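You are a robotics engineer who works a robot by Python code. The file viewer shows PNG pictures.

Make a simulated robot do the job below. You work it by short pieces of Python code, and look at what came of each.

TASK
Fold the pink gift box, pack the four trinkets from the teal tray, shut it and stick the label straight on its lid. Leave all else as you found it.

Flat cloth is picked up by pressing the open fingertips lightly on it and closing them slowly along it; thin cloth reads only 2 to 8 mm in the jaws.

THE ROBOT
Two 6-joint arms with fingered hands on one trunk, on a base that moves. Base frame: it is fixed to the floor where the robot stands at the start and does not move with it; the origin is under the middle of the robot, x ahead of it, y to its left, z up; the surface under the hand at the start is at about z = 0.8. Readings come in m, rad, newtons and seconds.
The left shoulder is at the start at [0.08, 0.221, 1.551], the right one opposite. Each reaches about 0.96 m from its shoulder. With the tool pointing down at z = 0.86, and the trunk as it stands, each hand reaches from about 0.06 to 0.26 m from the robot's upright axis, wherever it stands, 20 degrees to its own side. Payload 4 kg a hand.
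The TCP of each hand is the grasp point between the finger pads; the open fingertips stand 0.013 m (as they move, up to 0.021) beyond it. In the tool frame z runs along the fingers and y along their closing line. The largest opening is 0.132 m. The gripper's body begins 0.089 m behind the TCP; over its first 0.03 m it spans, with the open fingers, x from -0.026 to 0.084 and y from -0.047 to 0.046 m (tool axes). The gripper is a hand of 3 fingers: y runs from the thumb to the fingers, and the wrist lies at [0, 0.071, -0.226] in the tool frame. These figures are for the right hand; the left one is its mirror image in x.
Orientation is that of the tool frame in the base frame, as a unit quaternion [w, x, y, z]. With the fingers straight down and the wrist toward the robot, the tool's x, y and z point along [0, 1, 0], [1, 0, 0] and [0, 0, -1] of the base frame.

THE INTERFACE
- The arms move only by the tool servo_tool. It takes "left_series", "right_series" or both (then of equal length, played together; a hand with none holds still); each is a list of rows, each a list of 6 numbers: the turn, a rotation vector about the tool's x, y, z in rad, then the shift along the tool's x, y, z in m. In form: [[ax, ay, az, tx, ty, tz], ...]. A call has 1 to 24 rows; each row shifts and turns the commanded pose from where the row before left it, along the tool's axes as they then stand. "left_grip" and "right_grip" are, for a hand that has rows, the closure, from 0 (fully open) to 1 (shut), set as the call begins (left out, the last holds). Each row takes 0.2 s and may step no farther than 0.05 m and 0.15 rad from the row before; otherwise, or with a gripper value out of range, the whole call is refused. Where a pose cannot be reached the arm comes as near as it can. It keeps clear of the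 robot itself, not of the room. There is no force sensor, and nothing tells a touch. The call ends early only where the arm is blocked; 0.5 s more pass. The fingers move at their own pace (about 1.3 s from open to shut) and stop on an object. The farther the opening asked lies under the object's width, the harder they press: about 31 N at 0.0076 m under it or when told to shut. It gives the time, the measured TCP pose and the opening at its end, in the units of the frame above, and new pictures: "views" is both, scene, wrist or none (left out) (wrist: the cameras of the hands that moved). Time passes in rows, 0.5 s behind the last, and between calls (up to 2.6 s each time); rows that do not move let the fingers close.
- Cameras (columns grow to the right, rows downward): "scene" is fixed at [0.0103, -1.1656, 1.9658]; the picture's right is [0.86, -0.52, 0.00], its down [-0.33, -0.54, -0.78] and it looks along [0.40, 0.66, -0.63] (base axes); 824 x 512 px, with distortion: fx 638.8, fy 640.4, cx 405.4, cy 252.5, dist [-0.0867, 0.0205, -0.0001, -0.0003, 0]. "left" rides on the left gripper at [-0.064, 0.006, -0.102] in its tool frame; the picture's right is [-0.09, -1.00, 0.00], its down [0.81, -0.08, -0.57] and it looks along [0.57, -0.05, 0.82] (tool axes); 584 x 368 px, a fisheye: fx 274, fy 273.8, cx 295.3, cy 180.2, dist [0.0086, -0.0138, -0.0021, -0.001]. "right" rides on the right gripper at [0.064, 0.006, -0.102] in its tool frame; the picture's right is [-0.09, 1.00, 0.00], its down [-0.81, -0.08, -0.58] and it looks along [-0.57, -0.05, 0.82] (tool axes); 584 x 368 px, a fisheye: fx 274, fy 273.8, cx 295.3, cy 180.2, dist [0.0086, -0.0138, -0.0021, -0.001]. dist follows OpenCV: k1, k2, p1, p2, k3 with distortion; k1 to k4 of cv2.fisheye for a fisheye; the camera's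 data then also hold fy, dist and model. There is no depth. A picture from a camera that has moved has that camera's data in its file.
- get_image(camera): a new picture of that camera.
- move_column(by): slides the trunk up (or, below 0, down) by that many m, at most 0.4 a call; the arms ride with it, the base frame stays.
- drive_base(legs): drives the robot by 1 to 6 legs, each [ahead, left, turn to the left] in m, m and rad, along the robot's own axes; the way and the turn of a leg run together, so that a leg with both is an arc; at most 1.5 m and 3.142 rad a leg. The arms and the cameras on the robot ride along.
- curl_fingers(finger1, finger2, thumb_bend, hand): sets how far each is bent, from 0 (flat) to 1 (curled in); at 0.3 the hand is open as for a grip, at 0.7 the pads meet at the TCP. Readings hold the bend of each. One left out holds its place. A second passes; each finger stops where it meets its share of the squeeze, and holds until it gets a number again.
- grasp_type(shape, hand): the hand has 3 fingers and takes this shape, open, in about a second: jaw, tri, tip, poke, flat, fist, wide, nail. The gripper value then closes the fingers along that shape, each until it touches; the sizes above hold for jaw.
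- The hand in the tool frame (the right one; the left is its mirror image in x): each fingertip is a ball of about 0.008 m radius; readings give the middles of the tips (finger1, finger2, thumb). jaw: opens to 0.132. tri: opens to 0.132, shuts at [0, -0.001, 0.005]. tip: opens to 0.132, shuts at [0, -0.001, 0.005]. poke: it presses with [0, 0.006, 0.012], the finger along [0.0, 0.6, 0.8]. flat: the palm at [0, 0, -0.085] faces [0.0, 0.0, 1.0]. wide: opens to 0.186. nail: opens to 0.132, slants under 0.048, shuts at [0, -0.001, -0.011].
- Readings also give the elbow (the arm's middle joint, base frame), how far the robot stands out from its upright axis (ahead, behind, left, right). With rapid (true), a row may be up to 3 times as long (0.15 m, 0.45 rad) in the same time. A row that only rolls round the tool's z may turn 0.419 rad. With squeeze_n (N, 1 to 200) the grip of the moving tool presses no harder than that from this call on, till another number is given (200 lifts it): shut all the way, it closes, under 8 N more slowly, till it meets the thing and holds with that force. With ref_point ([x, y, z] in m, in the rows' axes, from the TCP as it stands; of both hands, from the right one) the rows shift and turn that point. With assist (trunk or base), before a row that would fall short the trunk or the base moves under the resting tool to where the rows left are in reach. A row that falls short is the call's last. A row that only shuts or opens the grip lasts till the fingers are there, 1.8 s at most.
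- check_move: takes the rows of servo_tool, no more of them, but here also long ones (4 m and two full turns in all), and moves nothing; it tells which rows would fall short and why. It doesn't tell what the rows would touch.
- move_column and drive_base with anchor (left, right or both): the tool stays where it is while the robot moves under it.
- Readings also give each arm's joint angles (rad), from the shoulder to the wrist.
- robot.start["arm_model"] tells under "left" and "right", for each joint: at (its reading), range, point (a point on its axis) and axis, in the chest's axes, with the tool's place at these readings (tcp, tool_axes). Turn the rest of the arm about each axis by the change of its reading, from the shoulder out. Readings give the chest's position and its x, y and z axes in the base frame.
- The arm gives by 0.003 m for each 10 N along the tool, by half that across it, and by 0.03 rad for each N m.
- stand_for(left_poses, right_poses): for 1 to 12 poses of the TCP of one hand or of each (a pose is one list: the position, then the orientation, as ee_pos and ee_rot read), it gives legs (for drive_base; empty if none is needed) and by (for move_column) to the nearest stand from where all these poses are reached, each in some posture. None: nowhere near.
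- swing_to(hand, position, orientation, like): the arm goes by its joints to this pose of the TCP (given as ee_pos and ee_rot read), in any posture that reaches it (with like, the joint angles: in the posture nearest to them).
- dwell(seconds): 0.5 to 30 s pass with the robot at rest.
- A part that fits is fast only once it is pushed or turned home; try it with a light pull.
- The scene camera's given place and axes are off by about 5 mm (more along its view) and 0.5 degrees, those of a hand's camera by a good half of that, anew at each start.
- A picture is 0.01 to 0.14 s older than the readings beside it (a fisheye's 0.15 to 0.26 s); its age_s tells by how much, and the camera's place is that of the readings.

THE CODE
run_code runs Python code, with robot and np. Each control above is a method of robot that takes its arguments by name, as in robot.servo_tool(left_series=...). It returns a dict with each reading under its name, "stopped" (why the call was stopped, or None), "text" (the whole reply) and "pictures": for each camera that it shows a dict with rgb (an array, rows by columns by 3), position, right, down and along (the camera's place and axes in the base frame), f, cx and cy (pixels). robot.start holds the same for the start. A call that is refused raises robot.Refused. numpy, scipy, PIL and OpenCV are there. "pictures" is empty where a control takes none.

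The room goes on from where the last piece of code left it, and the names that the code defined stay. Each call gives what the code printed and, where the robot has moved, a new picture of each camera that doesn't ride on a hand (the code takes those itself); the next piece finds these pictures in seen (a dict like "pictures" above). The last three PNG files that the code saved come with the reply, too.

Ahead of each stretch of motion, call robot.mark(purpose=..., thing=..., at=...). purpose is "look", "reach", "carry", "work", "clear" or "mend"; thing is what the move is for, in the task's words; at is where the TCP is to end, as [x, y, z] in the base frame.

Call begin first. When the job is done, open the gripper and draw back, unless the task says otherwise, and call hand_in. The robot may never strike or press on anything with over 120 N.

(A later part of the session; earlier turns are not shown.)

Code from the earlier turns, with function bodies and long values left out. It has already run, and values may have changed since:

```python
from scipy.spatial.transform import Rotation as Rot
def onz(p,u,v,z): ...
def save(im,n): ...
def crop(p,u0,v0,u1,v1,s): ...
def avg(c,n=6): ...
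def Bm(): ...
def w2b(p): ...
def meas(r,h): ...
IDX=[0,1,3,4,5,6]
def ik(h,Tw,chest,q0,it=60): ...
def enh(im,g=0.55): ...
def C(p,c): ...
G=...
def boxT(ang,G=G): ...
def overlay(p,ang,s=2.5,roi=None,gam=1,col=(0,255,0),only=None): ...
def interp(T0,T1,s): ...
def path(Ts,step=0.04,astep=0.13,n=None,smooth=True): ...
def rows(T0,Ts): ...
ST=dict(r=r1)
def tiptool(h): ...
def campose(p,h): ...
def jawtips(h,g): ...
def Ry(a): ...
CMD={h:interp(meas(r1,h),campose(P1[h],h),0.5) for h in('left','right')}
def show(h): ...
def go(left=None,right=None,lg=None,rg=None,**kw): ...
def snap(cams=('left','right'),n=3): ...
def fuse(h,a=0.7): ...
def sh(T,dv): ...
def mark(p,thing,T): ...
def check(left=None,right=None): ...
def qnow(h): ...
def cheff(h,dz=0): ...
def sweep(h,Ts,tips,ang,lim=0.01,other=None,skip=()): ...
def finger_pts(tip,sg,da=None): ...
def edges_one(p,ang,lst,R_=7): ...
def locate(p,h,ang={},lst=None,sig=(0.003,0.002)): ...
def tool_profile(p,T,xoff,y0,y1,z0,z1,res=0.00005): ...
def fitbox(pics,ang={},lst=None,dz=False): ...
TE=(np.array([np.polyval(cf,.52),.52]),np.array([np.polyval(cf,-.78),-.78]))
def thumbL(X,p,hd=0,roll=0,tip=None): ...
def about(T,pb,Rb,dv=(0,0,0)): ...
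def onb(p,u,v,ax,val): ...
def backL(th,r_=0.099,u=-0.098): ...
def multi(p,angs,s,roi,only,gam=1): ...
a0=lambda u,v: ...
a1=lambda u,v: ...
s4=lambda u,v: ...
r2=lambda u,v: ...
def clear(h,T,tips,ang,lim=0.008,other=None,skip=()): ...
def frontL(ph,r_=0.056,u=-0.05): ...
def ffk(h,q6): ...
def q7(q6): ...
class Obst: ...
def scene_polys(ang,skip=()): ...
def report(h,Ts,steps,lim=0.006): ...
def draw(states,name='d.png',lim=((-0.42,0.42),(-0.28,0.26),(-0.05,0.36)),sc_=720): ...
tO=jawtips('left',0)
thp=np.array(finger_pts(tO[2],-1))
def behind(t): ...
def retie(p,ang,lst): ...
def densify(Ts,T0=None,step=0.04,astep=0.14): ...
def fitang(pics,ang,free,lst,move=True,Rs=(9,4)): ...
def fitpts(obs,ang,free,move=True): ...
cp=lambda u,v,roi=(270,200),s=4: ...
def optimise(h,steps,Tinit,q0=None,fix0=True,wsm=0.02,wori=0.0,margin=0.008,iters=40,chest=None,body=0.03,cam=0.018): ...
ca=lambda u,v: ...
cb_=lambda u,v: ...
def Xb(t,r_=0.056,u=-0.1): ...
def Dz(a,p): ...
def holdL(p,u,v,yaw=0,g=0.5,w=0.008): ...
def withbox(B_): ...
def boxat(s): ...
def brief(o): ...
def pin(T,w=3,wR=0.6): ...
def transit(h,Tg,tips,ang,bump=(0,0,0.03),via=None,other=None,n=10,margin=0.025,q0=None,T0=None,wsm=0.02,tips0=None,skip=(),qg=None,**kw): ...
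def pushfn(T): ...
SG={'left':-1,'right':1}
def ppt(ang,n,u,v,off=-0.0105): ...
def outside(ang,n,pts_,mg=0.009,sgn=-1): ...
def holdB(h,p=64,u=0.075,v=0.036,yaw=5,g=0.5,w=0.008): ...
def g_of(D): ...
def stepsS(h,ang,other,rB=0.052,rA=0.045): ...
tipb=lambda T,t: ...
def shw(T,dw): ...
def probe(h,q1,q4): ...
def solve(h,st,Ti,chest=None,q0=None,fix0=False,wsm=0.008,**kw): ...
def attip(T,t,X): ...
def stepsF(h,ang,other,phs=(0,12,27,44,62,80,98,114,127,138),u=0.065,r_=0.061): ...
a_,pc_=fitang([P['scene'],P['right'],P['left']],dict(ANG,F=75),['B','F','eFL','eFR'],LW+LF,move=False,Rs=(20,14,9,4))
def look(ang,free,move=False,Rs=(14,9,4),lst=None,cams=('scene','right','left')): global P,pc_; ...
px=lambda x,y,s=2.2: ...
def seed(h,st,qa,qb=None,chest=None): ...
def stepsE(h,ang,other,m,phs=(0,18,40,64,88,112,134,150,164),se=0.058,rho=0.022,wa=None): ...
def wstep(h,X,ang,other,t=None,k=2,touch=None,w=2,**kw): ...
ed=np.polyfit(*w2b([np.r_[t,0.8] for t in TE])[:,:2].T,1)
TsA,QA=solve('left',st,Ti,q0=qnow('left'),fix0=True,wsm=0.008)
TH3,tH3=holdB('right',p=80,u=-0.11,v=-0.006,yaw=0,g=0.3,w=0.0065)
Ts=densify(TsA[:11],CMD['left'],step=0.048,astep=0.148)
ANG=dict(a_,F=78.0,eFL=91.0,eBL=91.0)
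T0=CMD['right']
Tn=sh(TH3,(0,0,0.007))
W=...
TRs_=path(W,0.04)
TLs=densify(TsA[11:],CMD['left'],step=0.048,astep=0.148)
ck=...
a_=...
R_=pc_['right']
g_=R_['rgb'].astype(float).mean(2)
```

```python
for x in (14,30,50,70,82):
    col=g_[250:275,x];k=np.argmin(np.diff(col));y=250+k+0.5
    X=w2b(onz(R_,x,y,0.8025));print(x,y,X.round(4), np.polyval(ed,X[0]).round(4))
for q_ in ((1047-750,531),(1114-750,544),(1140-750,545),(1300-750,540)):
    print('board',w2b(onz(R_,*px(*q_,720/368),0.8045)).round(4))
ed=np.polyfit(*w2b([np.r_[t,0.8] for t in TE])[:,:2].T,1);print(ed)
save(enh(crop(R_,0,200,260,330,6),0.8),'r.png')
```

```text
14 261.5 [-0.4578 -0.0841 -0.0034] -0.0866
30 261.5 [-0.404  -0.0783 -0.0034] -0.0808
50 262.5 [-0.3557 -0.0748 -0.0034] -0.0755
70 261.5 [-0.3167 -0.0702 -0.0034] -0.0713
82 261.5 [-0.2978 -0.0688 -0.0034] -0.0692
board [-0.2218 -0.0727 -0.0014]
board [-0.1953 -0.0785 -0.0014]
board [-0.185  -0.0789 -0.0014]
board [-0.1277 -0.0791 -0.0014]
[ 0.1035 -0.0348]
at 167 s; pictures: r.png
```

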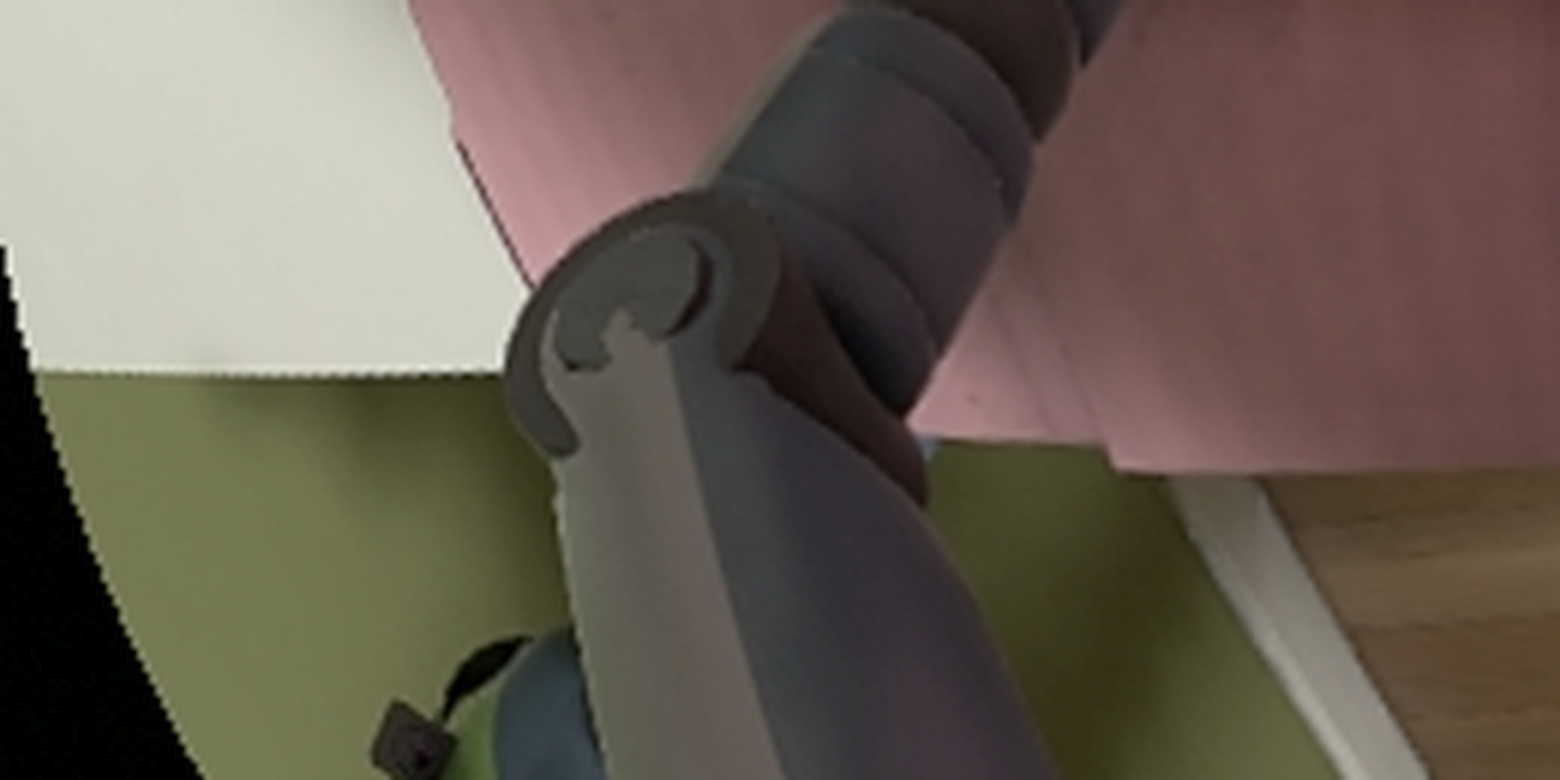

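```python
fuse('left',0.7)
oth3=('right',sh(meas(ST['r'],'right'),(0,0,-0.007)),tiptool('right'))
tch={('th','iL'):-0.001,('th','sL'):0.0,('th','oL'):0.0}
aA=lambda A,**k:dict(ANG,sL=A/2,iL=A/2,**k)
st=[wstep('left',X,aA(A),oth3,touch=tch,tabletip=0.0005,fn=outside(aA(A),'iL',thp[1:3],np.array([0.012,0.0105]))) for X,A in (((-0.232,-0.0722,-0.015),0),((-0.232,-0.0712,-0.006),7),((-0.233,-0.068,0.003),21))]
st+=[wstep('left',ppt(aA(A),'iL',-G['s2']-r_,v_),aA(A),oth3,touch=tch,fn=outside(aA(A),'iL',thp[1:3],np.array([0.012,0.0105]))) for A,r_,v_ in ((38,0.038,-0.06),(58,0.043,-0.052),(78,0.047,-0.047),(95,0.048,-0.045),(108,0.048,-0.045))]
TsA,QA=solve('left',st,seed('left',st,qnow('left')[IDX]),q0=qnow('left'),fix0=True,wsm=0.01);print(QA[[0,4,7]].round(2))
print(np.array([tipb(T,tO[2]) for T in TsA]).round(4))
T0=CMD['right'];Tp_=about(T0,[-0.056,-0.01,0.013],Ry(-1.0))
TRs_=[sh(interp(T0,Tp_,0.6),(0,0,-0.007)),sh(Tp_,(0,0,-0.0135))]
TLs=[interp(CMD['left'],TsA[0],0.6),TsA[0],TsA[0]]+TsA[1:5]
mark('work','pink gift box: pre-bend the left inner wall',TLs[-1])
r=go(left=TLs,right=TRs_)
a_=look(aA(58),['sL','iL','oL'],Rs=(14,9,4),move=False)
```

```text
fuse left [-0.4  0.3  1.7]
cost 0.00000 goal err 0.0000 q end [ 0.69  0.07  1.14  1.35 -1.64 -2.17] margin 0.37 max turn 0.05
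    iL:th_tip=2@1 table:th_tip=2@2
[[ 0.81  0.06  1.09  1.17 -1.57 -2.18]
 [ 0.78  0.08  1.13  1.27 -1.62 -2.18]
 [ 0.69  0.07  1.14  1.35 -1.64 -2.17]]
[[-0.232  -0.0722 -0.015 ]
 [-0.232  -0.0712 -0.006 ]
 [-0.233  -0.068   0.003 ]
 [-0.2365 -0.06    0.0174]
 [-0.2313 -0.052   0.0343]
 [-0.219  -0.047   0.0482]
 [-0.2045 -0.045   0.0539]
 [-0.1928 -0.045   0.0546]]
left t 168.7 tcp [-0.2514 -0.0841  0.0967] err mm [-0.4  0.3 -2.4] deg [-3.   0.3 -0.5] gap 0.1306 q [ 0.78  0.08  1.14  1.23 -1.63 -2.13] 
   tips tool [[-12.8, 74.2, 4.9], [12.3, 73.9, 5.4], [0.2, -71.3, 4.7]] box [[-256.4, -118.4, 163.7], [-270.5, -98.1, 168.0], [-232.1, -56.1, 33.8]]
right t 168.7 tcp [-0.1118  0.0042  0.0105] err mm [-1.1  2.6  6. ] deg [ 0.2  1.2 -0. ] gap 0.0934 q [-0.62  0.37  1.24  0.46 -1.07  2.1 ] 
   tips tool [[12.0, 53.5, 4.7], [-11.4, 53.2, 6.0], [-0.2, -54.5, 3.3]] box [[-58.2, 16.6, 9.3], [-58.4, -6.3, 3.9], [-166.2, 4.9, 5.9]]
box [ 0.4841 -0.179   0.8059] 3.06 {'B': 72.6, 'F': 78.0, 'eFL': 91.0, 'eBL': 91.0, 'sL': 13.0, 'iL': 58.2, 'oL': -2.2} [167, 27, 73]
at 169 s; pictures: scene, o.png, l.png
```

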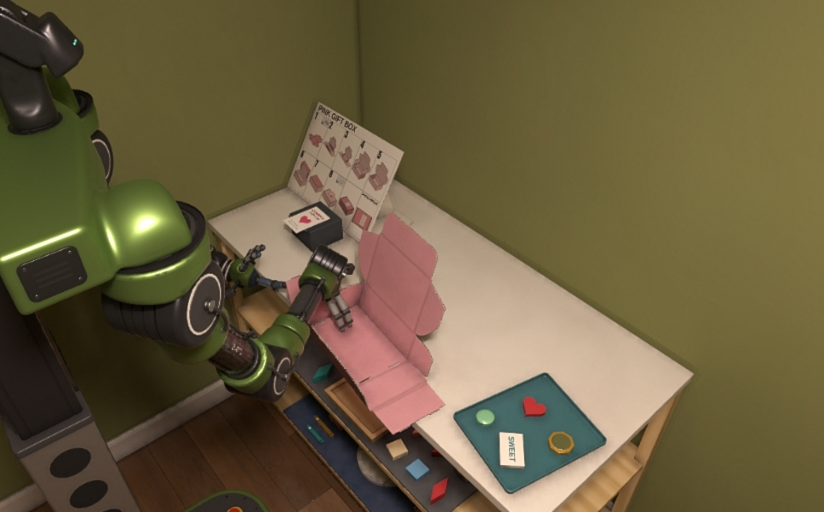

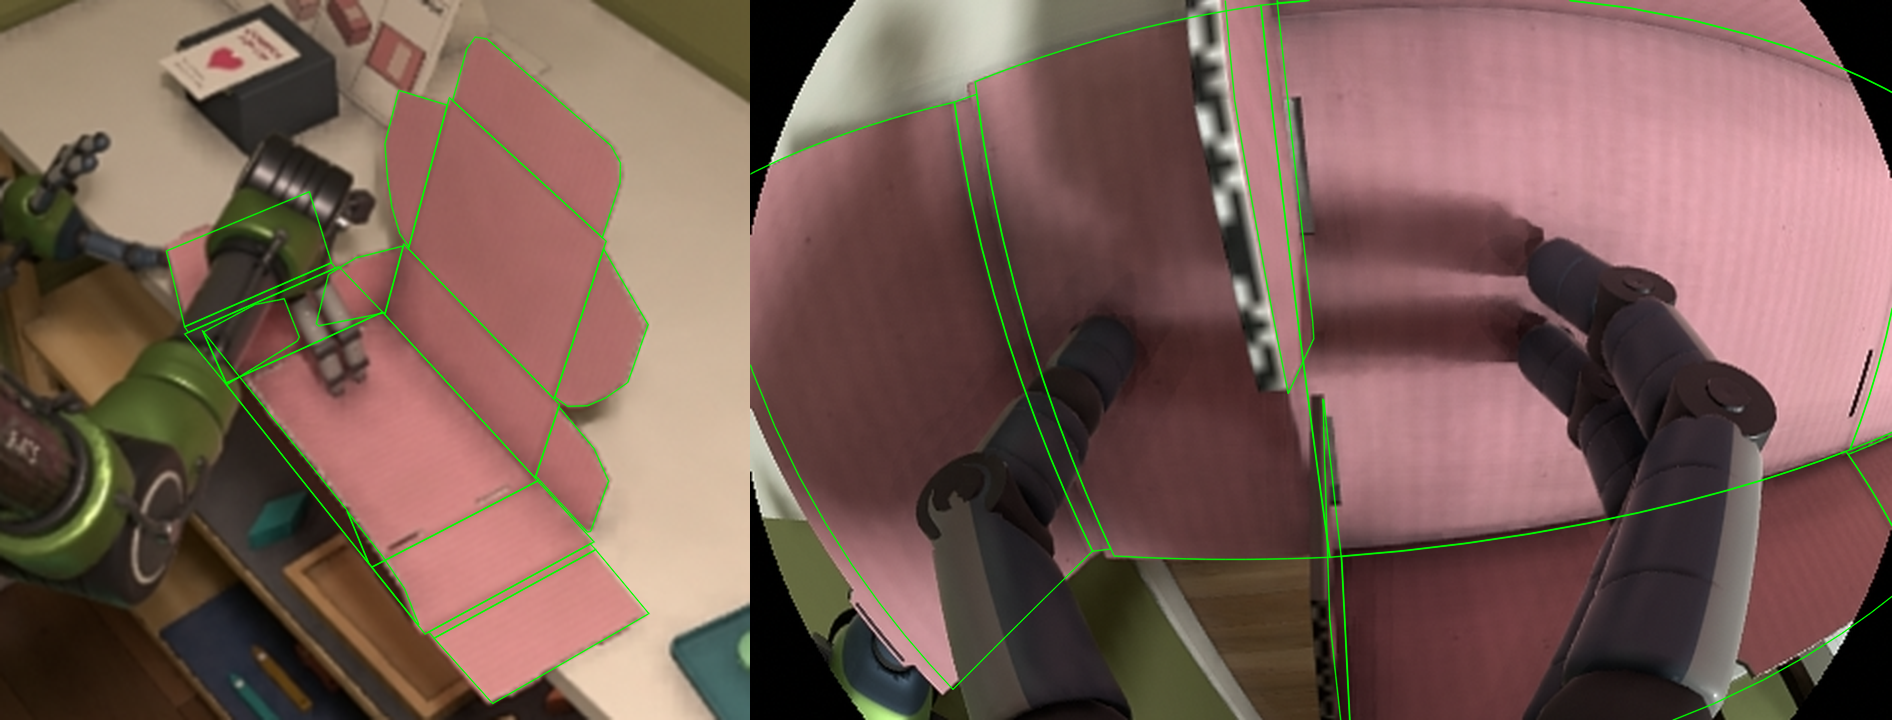

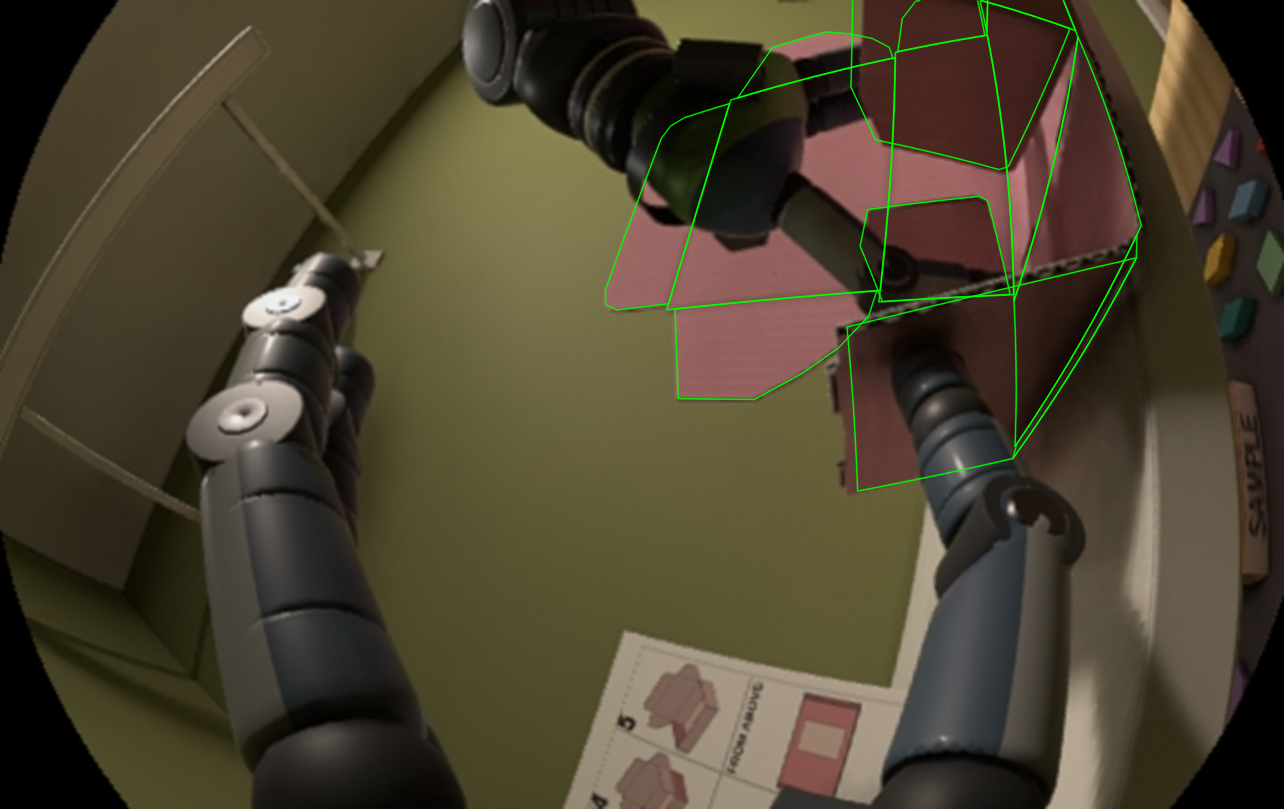

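```python
P=snap(['left','right'],4)
M=campose(robot.get_image(camera='left')['pictures']['left'],'left')
print((M[:3,3]-CMD['left'][:3,3])@Bm()*1000,np.degrees(Rot.from_matrix(M[:3,:3]@CMD['left'][:3,:3].T).as_rotvec()@Bm()))
save(enh(crop(P['left'],360,40,560,260,5),0.65),'l.png')
save(enh(crop(P['right'],60,20,240,320,4),0.7),'r.png')
```

```text
[ 0.2992  0.8742 -0.1915] [0.0951 0.2127 0.1542]
at 169 s; pictures: l.png, r.png
```

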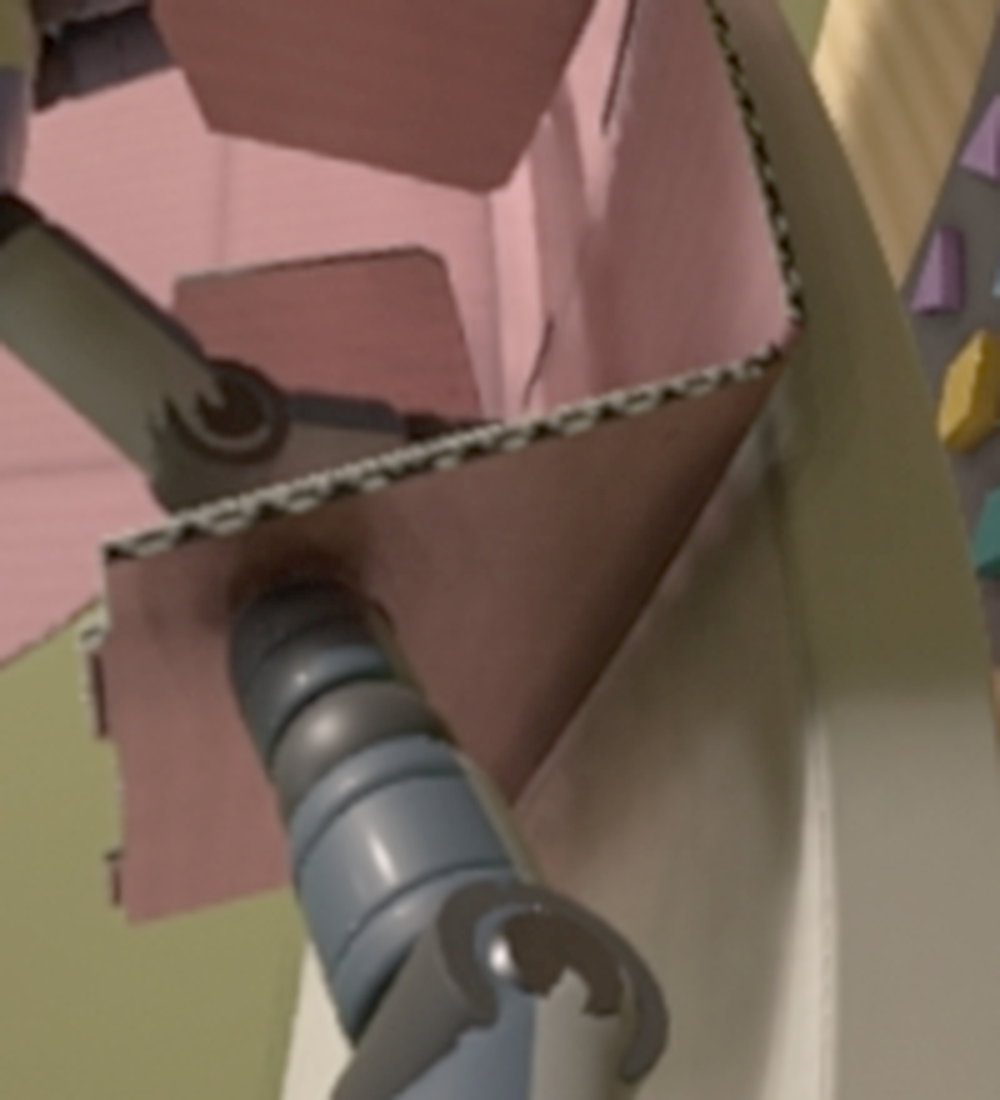

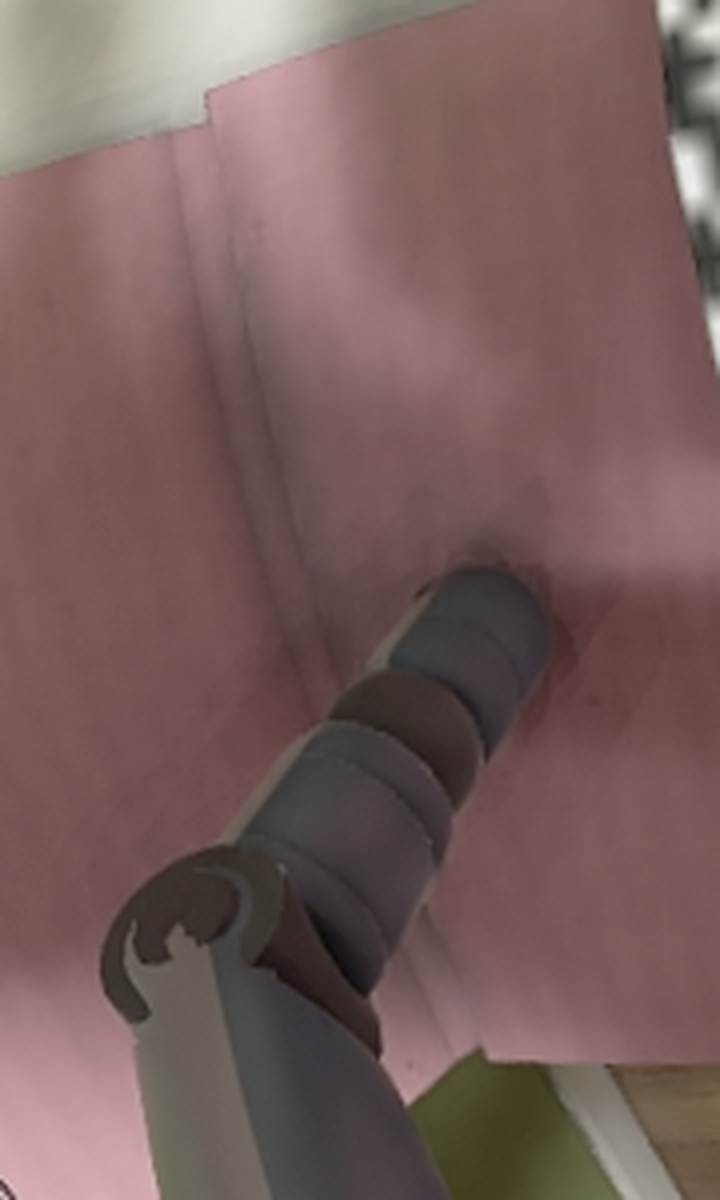

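```python
R_=C(avg('right',10),'right')
ims=[]
for a1,a2 in ((32,32),(62,2)):
    A_=dict(ANG,sL=a1,iL=a2)
    ims.append(np.hstack([overlay(R_,A_,14,(160,265,200,300),0.7,only=['oL','sL','iL']),overlay(R_,A_,14,(90,32,130,67),0.7,only=['oL','sL','iL'])]))
ims.append(np.hstack([enh(crop(R_,160,265,200,300,14),0.7),enh(crop(R_,90,32,130,67,14),0.7)]))
save(np.vstack(ims),'r.png')
L_=C(avg('left',10),'left');save(enh(crop(L_,490,80,540,130,18),0.6),'l.png')
```

```text
at 169 s; pictures: r.png, l.png
```

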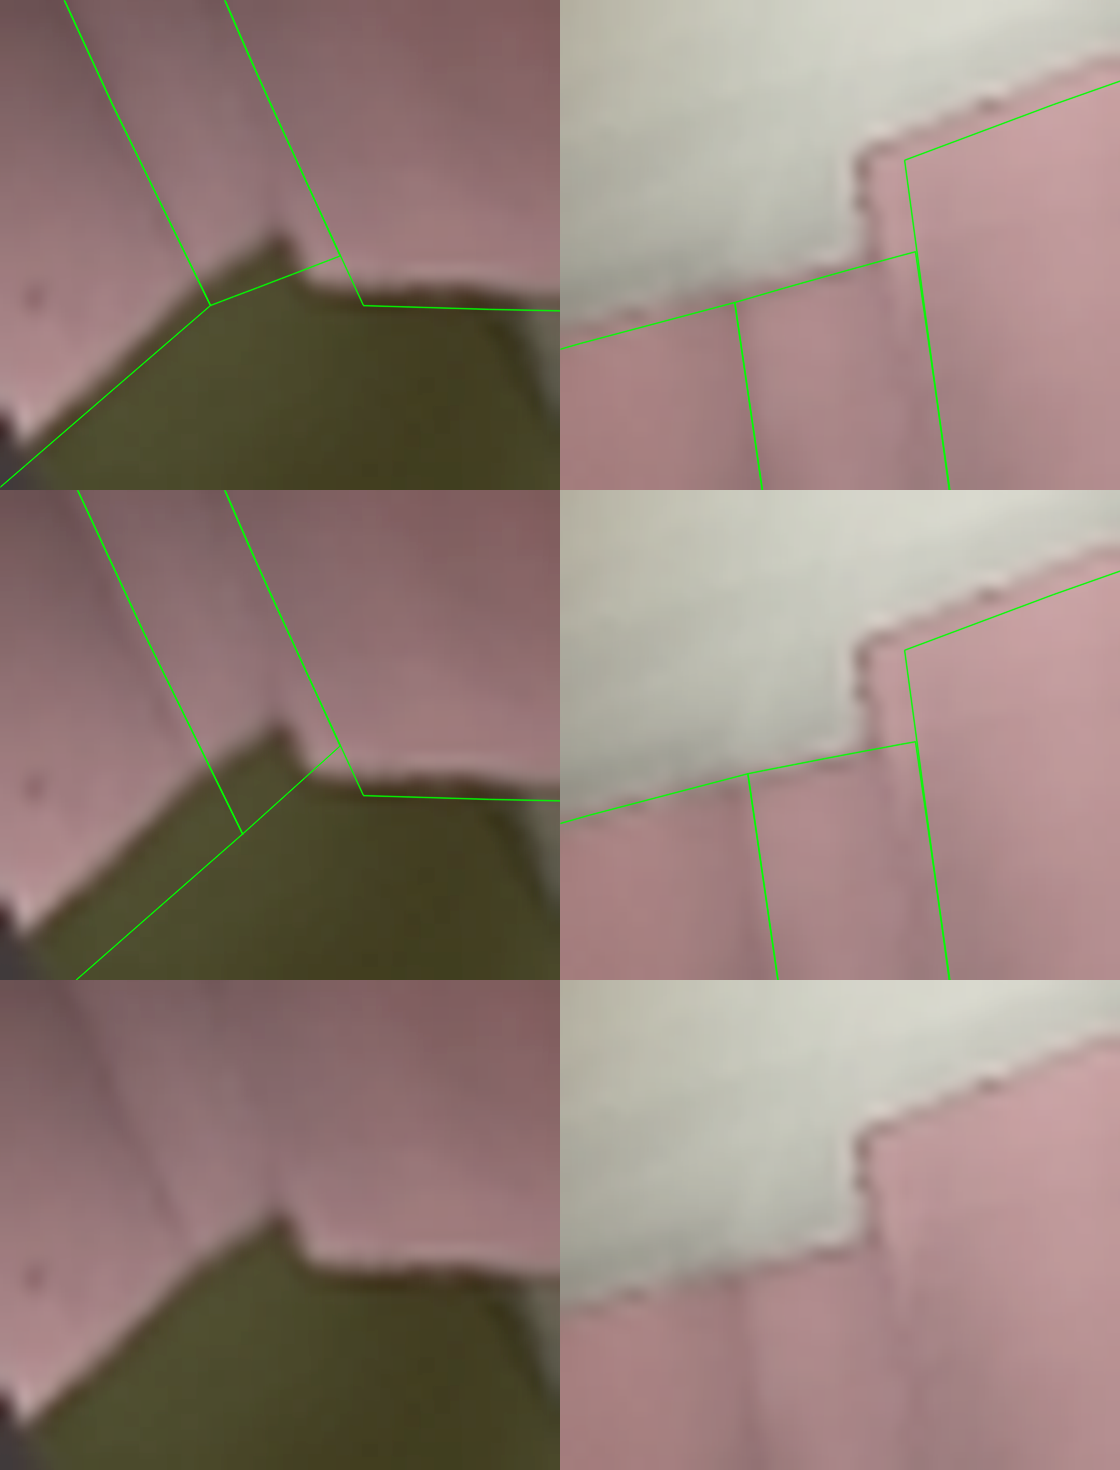

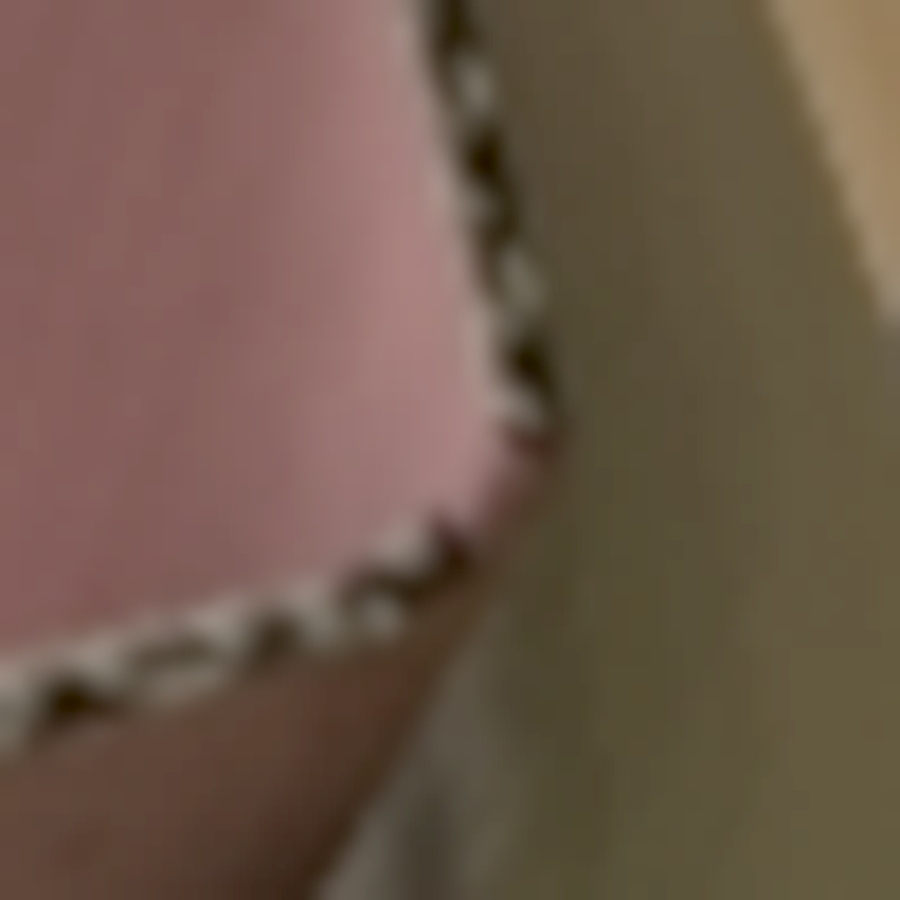

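```python
def stepsS(h,ang,other,A0=50,rB=0.056,rA=0.046,v0=-0.066,sgs=((0,0),(13,0.002),(29,0.01),(47,0.021),(65,0.033),(79,0.043),(88,0.05)),As=((50,.085),(70,.077),(90,.072),(112,.063),(135,.054),(158,.04),(180,.027)),sig=89):
    s=SG[h];k=h[0].upper();st=[];o,sn,i_='o'+k,'s'+k,'i'+k
    fp=lambda t:np.array(finger_pts(t[2],-1))
    for sg,dv_ in sgs:
        t=jawtips(h,0);a=dict(ang);a[o]=sg;a[sn]=a[i_]=A0/2;X=ppt(a,o,s*(G['a']+rB),v0+dv_)
        st.append(dict(tips=t,ang=a,other=other,goals=[(t[2],X,np.array([2,2 if sg<20 else 0.5,2]))],fn=outside(a,o,fp(t)[1:3],0.0105),touch={('','i'):0.014,('th_tip',o):-0.001,('th_2',o):-0.001,('th_1',o):0.002,('th',i_):0.004,('th_tip','e'):0,('th_2','e'):0},tabletip=0.003))
    for A,D in As:
        t=jawtips(h,g_of(D));a=dict(ang);a[o]=sig;a[sn]=A/2;a[i_]=A/2;vv=np.interp(A,[50,120],[-0.012,-0.002])
        XB=ppt(a,o,s*(G['a']+np.interp(A,[50,150],[0.054,0.044])),vv);Tn=boxT(a)[1][i_]
        def fn(T,Tn=Tn,t=t,s=s,A=A):
            loc=(t[:2]@T[:3,:3].T+T[:3,3]-Tn[:3,3])@Tn[:3,:3]
            return np.r_[(loc[:,2].max()+0.0105)*2,(loc[0,2]-loc[1,2])*(0.1+(A>130)*0.6),(loc[:,0].mean()*s-G['s2']-rA)*0.3,np.maximum(0,np.abs(loc[:,1])-0.035)]
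        st.append(dict(tips=t,ang=a,other=other,D=D,goals=[(t[2],XB,np.array([2,0.2,0.5]))],fn=fn,touch={('th_tip',o):-0.001,('th_2',o):-0.001,('th_1',o):0.002,('th',i_):0.002,('f1_tip',i_):-0.001,('f2_tip',i_):-0.001,('f1_2',i_):-0.001,('f2_2',i_):-0.001,('f',o):0,('f1_tip','e'):0,('f2_tip','e'):0,('f1_2','e'):0,('f2_2','e'):0,('th_tip','e'):0,('th_2','e'):0}))
    return st
ANG=dict(ANG,F=80.0)
TH4,tH4=holdB('right',p=74,u=0.066,v=0.008,yaw=0,g=0.55,w=0.0065);oth4=('right',TH4,tH4)
stS=stepsS('left',ANG,oth4)
Qs0=np.array([[0.4,-0.33,1.45,1.5,-0.9,-1.45],[0.26,-0.25,1.87,0.8,-1.21,-0.9],[0.11,-0.16,1.88,0.35,-1.32,-1.08],[-0.48,0.16,1.57,-0.91,-1.83,-1.11]])
Ti=seed('left',stS[:7],Qs0[0],Qs0[1])+seed('left',stS[7:],Qs0[2],Qs0[3])
TsS,QS=solve('left',stS,Ti,q0=q7(Qs0[0]),wsm=0.006);print(QS.round(2))
draw([(stS[i]['ang'],[('left',TsS[i],stS[i]['tips']),oth4]) for i in (0,4,6,7,13)],sc_=600)
```

```text
cost 0.00003 goal err 0.0023 q end [-0.45  0.11  1.59 -0.93 -1.73 -1.19] margin 0.24 max turn 0.53
    oL:th_2=2@0 table:th_tip=4@1 iL:f1_tip=2@8 eFL:f1_tip=3@13 eBL:f2_tip=3@13
[[ 0.62 -0.34  1.44  1.43 -1.08 -1.49]
 [ 0.63 -0.33  1.52  1.33 -1.14 -1.43]
 [ 0.61 -0.32  1.59  1.23 -1.19 -1.35]
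 [ 0.55 -0.29  1.67  1.13 -1.22 -1.25]
 [ 0.48 -0.27  1.73  1.04 -1.23 -1.15]
 [ 0.4  -0.26  1.79  0.92 -1.23 -1.04]
 [ 0.29 -0.23  1.88  0.71 -1.27 -1.02]
 [ 0.14 -0.16  1.89  0.3  -1.34 -1.17]
 [ 0.04 -0.09  1.9   0.09 -1.48 -1.18]
 [-0.06 -0.02  1.87 -0.11 -1.6  -1.2 ]
 [-0.16  0.05  1.81 -0.3  -1.7  -1.21]
 [-0.26  0.1   1.73 -0.5  -1.76 -1.2 ]
 [-0.35  0.11  1.67 -0.71 -1.76 -1.21]
 [-0.45  0.11  1.59 -0.93 -1.73 -1.19]]
at 169 s; pictures: d.png
```

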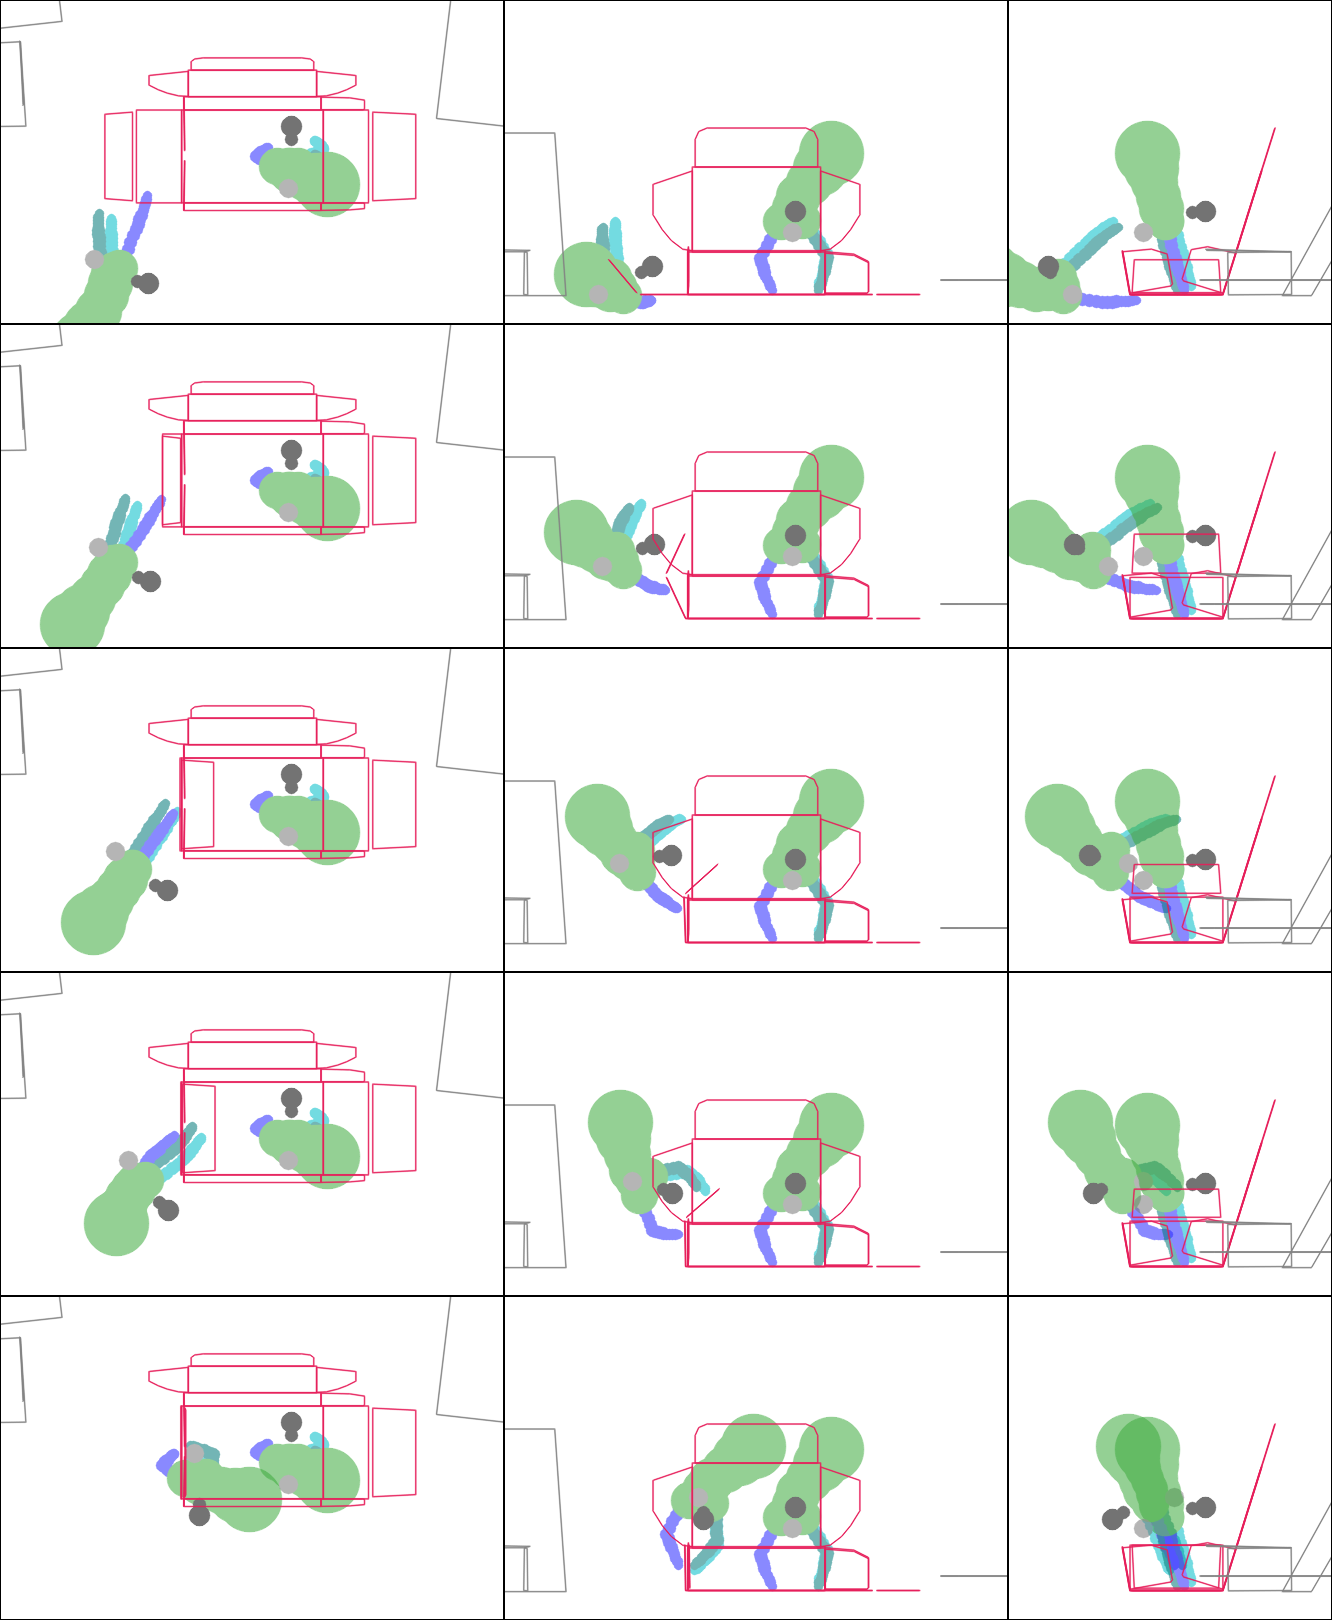

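```python
A50=aA(52)
pts_=[(-0.226,-0.056,0.044),(-0.244,-0.078,0.028),(-0.232,-0.098,0.004),(-0.2,-0.097,-0.014),(-0.176,-0.08,-0.018)]
stW=[wstep('left',X,aA(A),oth3,touch={('th','iL'):0.0,('th','oL'):0.002}) for X,A in zip(pts_,(70,52,52,52,52))]
stW[-1]['R']=Bm().T@TsS[0][:3,:3];stW[-1]['wR']=0.3
q_=ik('left',TsA[6],cheff('left'),qnow('left'))[0]
TsW,QW=solve('left',stW,seed('left',stW,q_[IDX],QS[0]),q0=q_,fix0=True,wsm=0.01)
TLs=densify([TsA[5],TsA[6],interp(TsA[6],TsA[7],0.5)]+TsW,CMD['left'],step=0.048,astep=0.148)
T0=CMD['right'];Tn=sh(TH4,(0,0,0.007))
W=[T0,sh(T0,(0,0,0.03)),sh(interp(T0,Tn,0.08),(0,0,0.092)),sh(interp(T0,Tn,0.4),(0,0,0.105)),sh(interp(T0,Tn,0.75),(0,0,0.07)),sh(Tn,(0,0,0.018)),Tn]
TRs_=path(W,0.04)
print(len(TLs),len(TRs_),brief(sweep('right',TRs_,tH3,A50,0.02)))
print(robot.check_move(left_series=rows(CMD['left'],TLs+TsS[:7]))['text'])
mark('work','pink gift box: pre-bend the left inner wall',TLs[4])
r=go(left=TLs[:5])
mark('reach','pink gift box: left side wall',TLs[-1])
r=go(left=TLs[5:],right=TRs_,rg=0.55)
a_=look(A50,['sL','iL','B','F'],Rs=(20,14,9,4),move=True)
```

```text
cost 0.00001 goal err 0.0002 q end [ 0.68 -0.35  1.42  1.42 -1.13 -1.54] margin 0.49 max turn 0.31
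    iL:th_tip=3@0
13 8 base:th_tip=5@7 oR:f2_tip=6@7 table:th_tip=7@7
every row is in reach
left fingertips at the last pose, as now bent (base frame): [[0.464, -0.055, 1.011], [0.476, -0.034, 1.009], [0.466, -0.051, 0.876]]
left t 170.9 tcp [-0.2441 -0.0871  0.1061] err mm [-0.8  1.  -1.8] deg [0.3 0.3 0.3] gap 0.1322 q [ 0.77  0.    1.14  1.44 -1.56 -2.11] 
   tips tool [[-12.8, 74.2, 4.9], [12.3, 73.9, 5.4], [0.2, -76.1, 4.3]] box [[-255.2, -126.8, 169.3], [-272.7, -109.0, 172.0], [-217.7, -50.1, 44.9]]
left t 173.2 tcp [-0.2131 -0.1011  0.0433] err mm [-0.7  0.1 -0.7] deg [ 0.1 -0.   0.1] gap 0.1315 q [ 0.66 -0.33  1.38  1.5  -1.12 -1.61] 
   tips tool [[-12.8, 74.2, 4.9], [12.3, 73.9, 5.4], [0.6, -75.1, 3.8]] box [[-236.5, -118.3, 113.0], [-257.9, -110.0, 102.9], [-177.3, -79.5, -19.2]]
right t 173.2 tcp [0.068  0.0121 0.0192] err mm [ 1.8 -0.4 -0.3] deg [ 0.   0.2 -0.2] gap 0.0591 q [-0.3   0.08  1.64  0.53 -1.27  1.81] 
   tips tool [[12.0, 37.1, 5.3], [-11.8, 38.3, 4.9], [-0.1, -38.2, 4.3]] box [[105.2, 25.0, 19.2], [106.6, 1.9, 13.3], [30.1, 13.3, 13.1]]
box [ 0.4871 -0.1897  0.8059] 4.67 {'B': 69.6, 'F': 76.9, 'eFL': 91.0, 'eBL': 91.0, 'sL': 36.0, 'iL': 7.8} [168, 36, 85]
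at 173 s; pictures: scene, o.png, l.png
```

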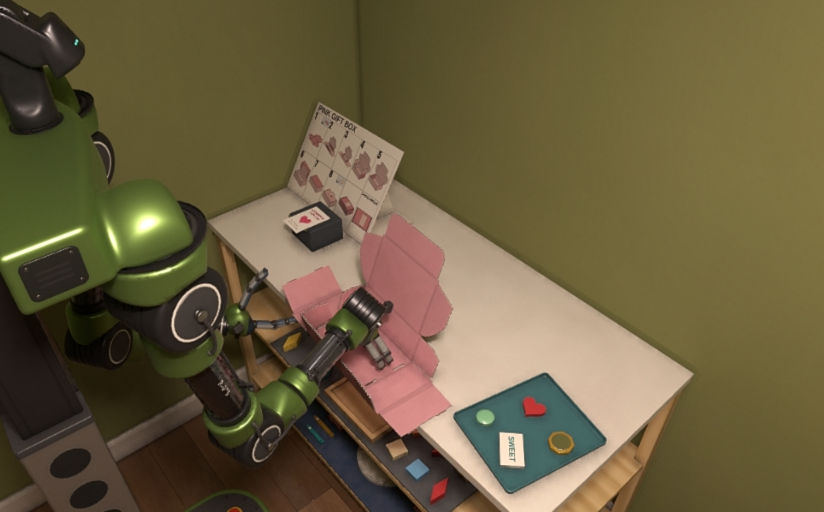

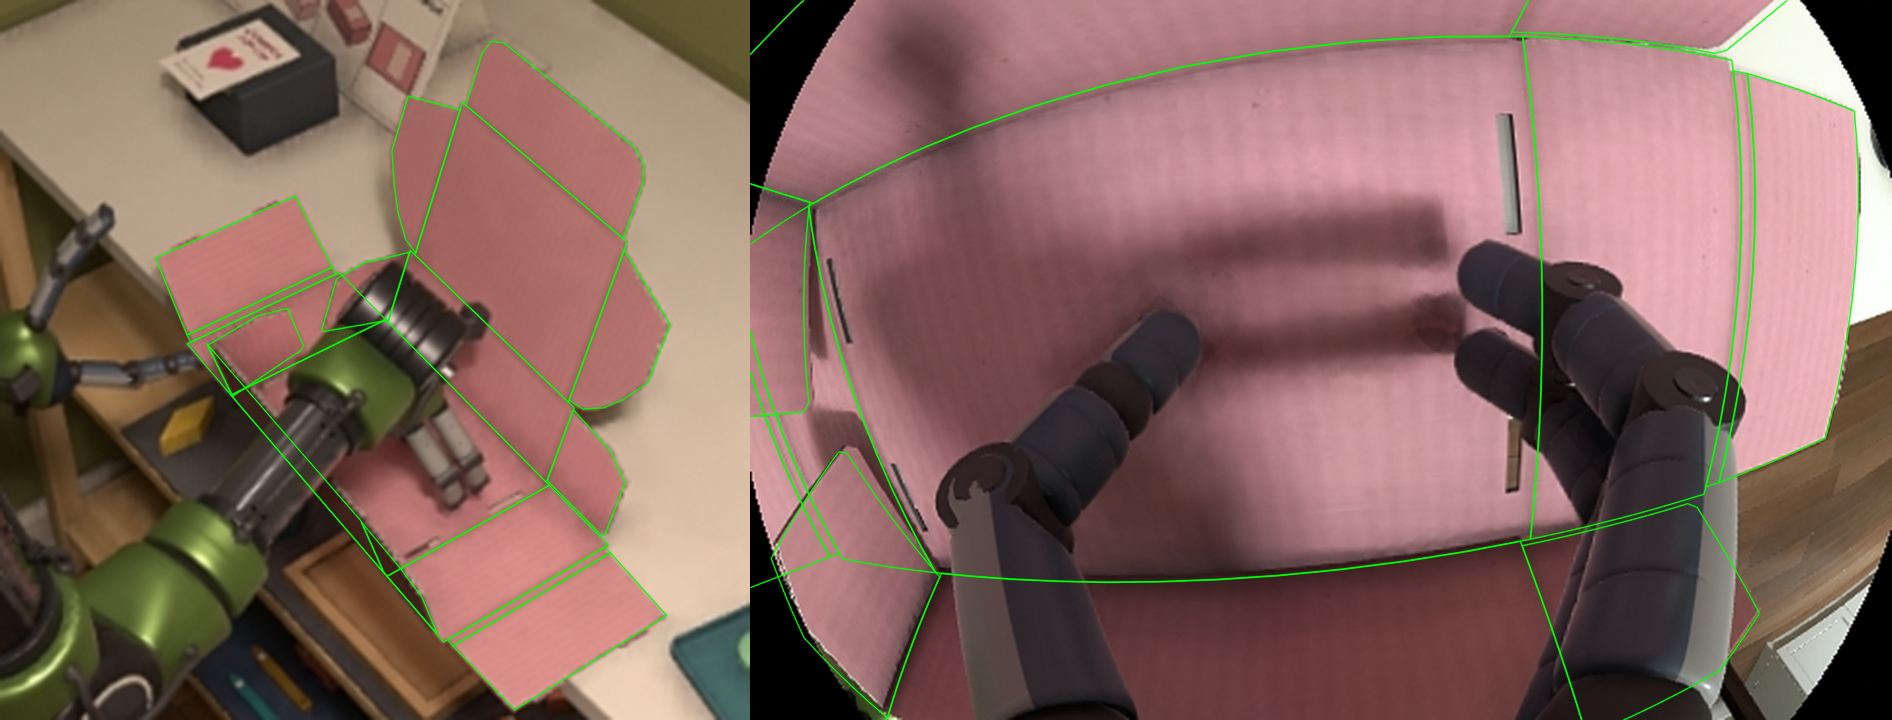

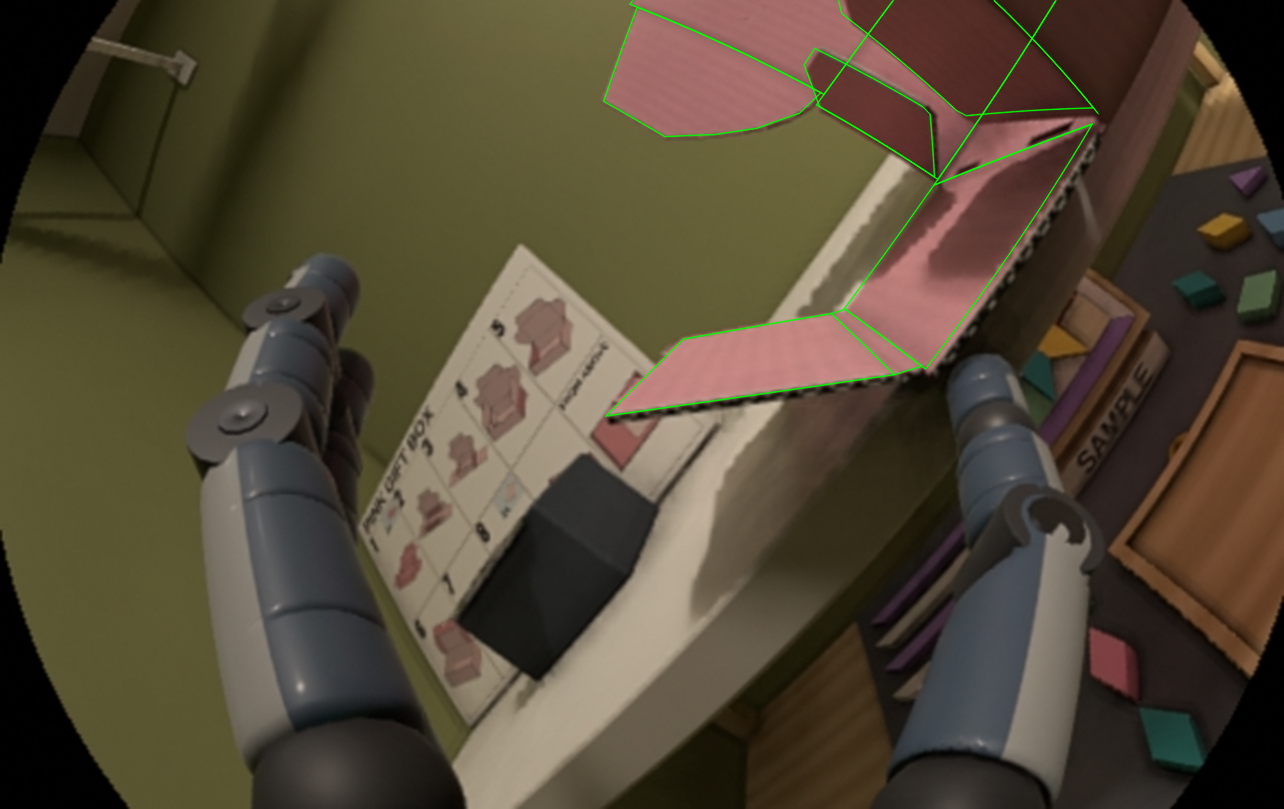

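```python
L_=C(avg('left',10),'left');save(enh(crop(L_,380,125,450,190,14),0.7),'l.png')
S_=C(avg('scene',10),'scene');save(crop(S_,275,255,365,345,10),'s.png')
print(np.polyfit(*w2b([np.r_[t,0.8] for t in TE])[:,:2].T,1));show('left');show('right')
```

```text
[ 0.0751 -0.0361]
left t 173.2 tcp [-0.2268 -0.0972  0.0433] err mm [-0.7  0.1 -0.7] deg [ 0.1 -0.   0.1] gap 0.1315 q [ 0.66 -0.33  1.38  1.5  -1.12 -1.61] 
   tips tool [[-12.8, 74.2, 4.9], [12.3, 73.9, 5.4], [0.6, -75.1, 3.8]] box [[-250.6, -113.8, 113.0], [-271.8, -104.8, 102.9], [-190.4, -76.7, -19.2]]
right t 173.2 tcp [0.0574 0.0081 0.0192] err mm [ 1.8 -0.5 -0.3] deg [ 0.   0.2 -0.2] gap 0.0591 q [-0.3   0.08  1.64  0.53 -1.27  1.81] 
   tips tool [[12.0, 37.1, 5.3], [-11.8, 38.3, 4.9], [-0.1, -38.2, 4.3]] box [[95.0, 19.9, 19.2], [95.7, -3.2, 13.3], [19.5, 10.3, 13.1]]
at 173 s; pictures: l.png, s.png
```

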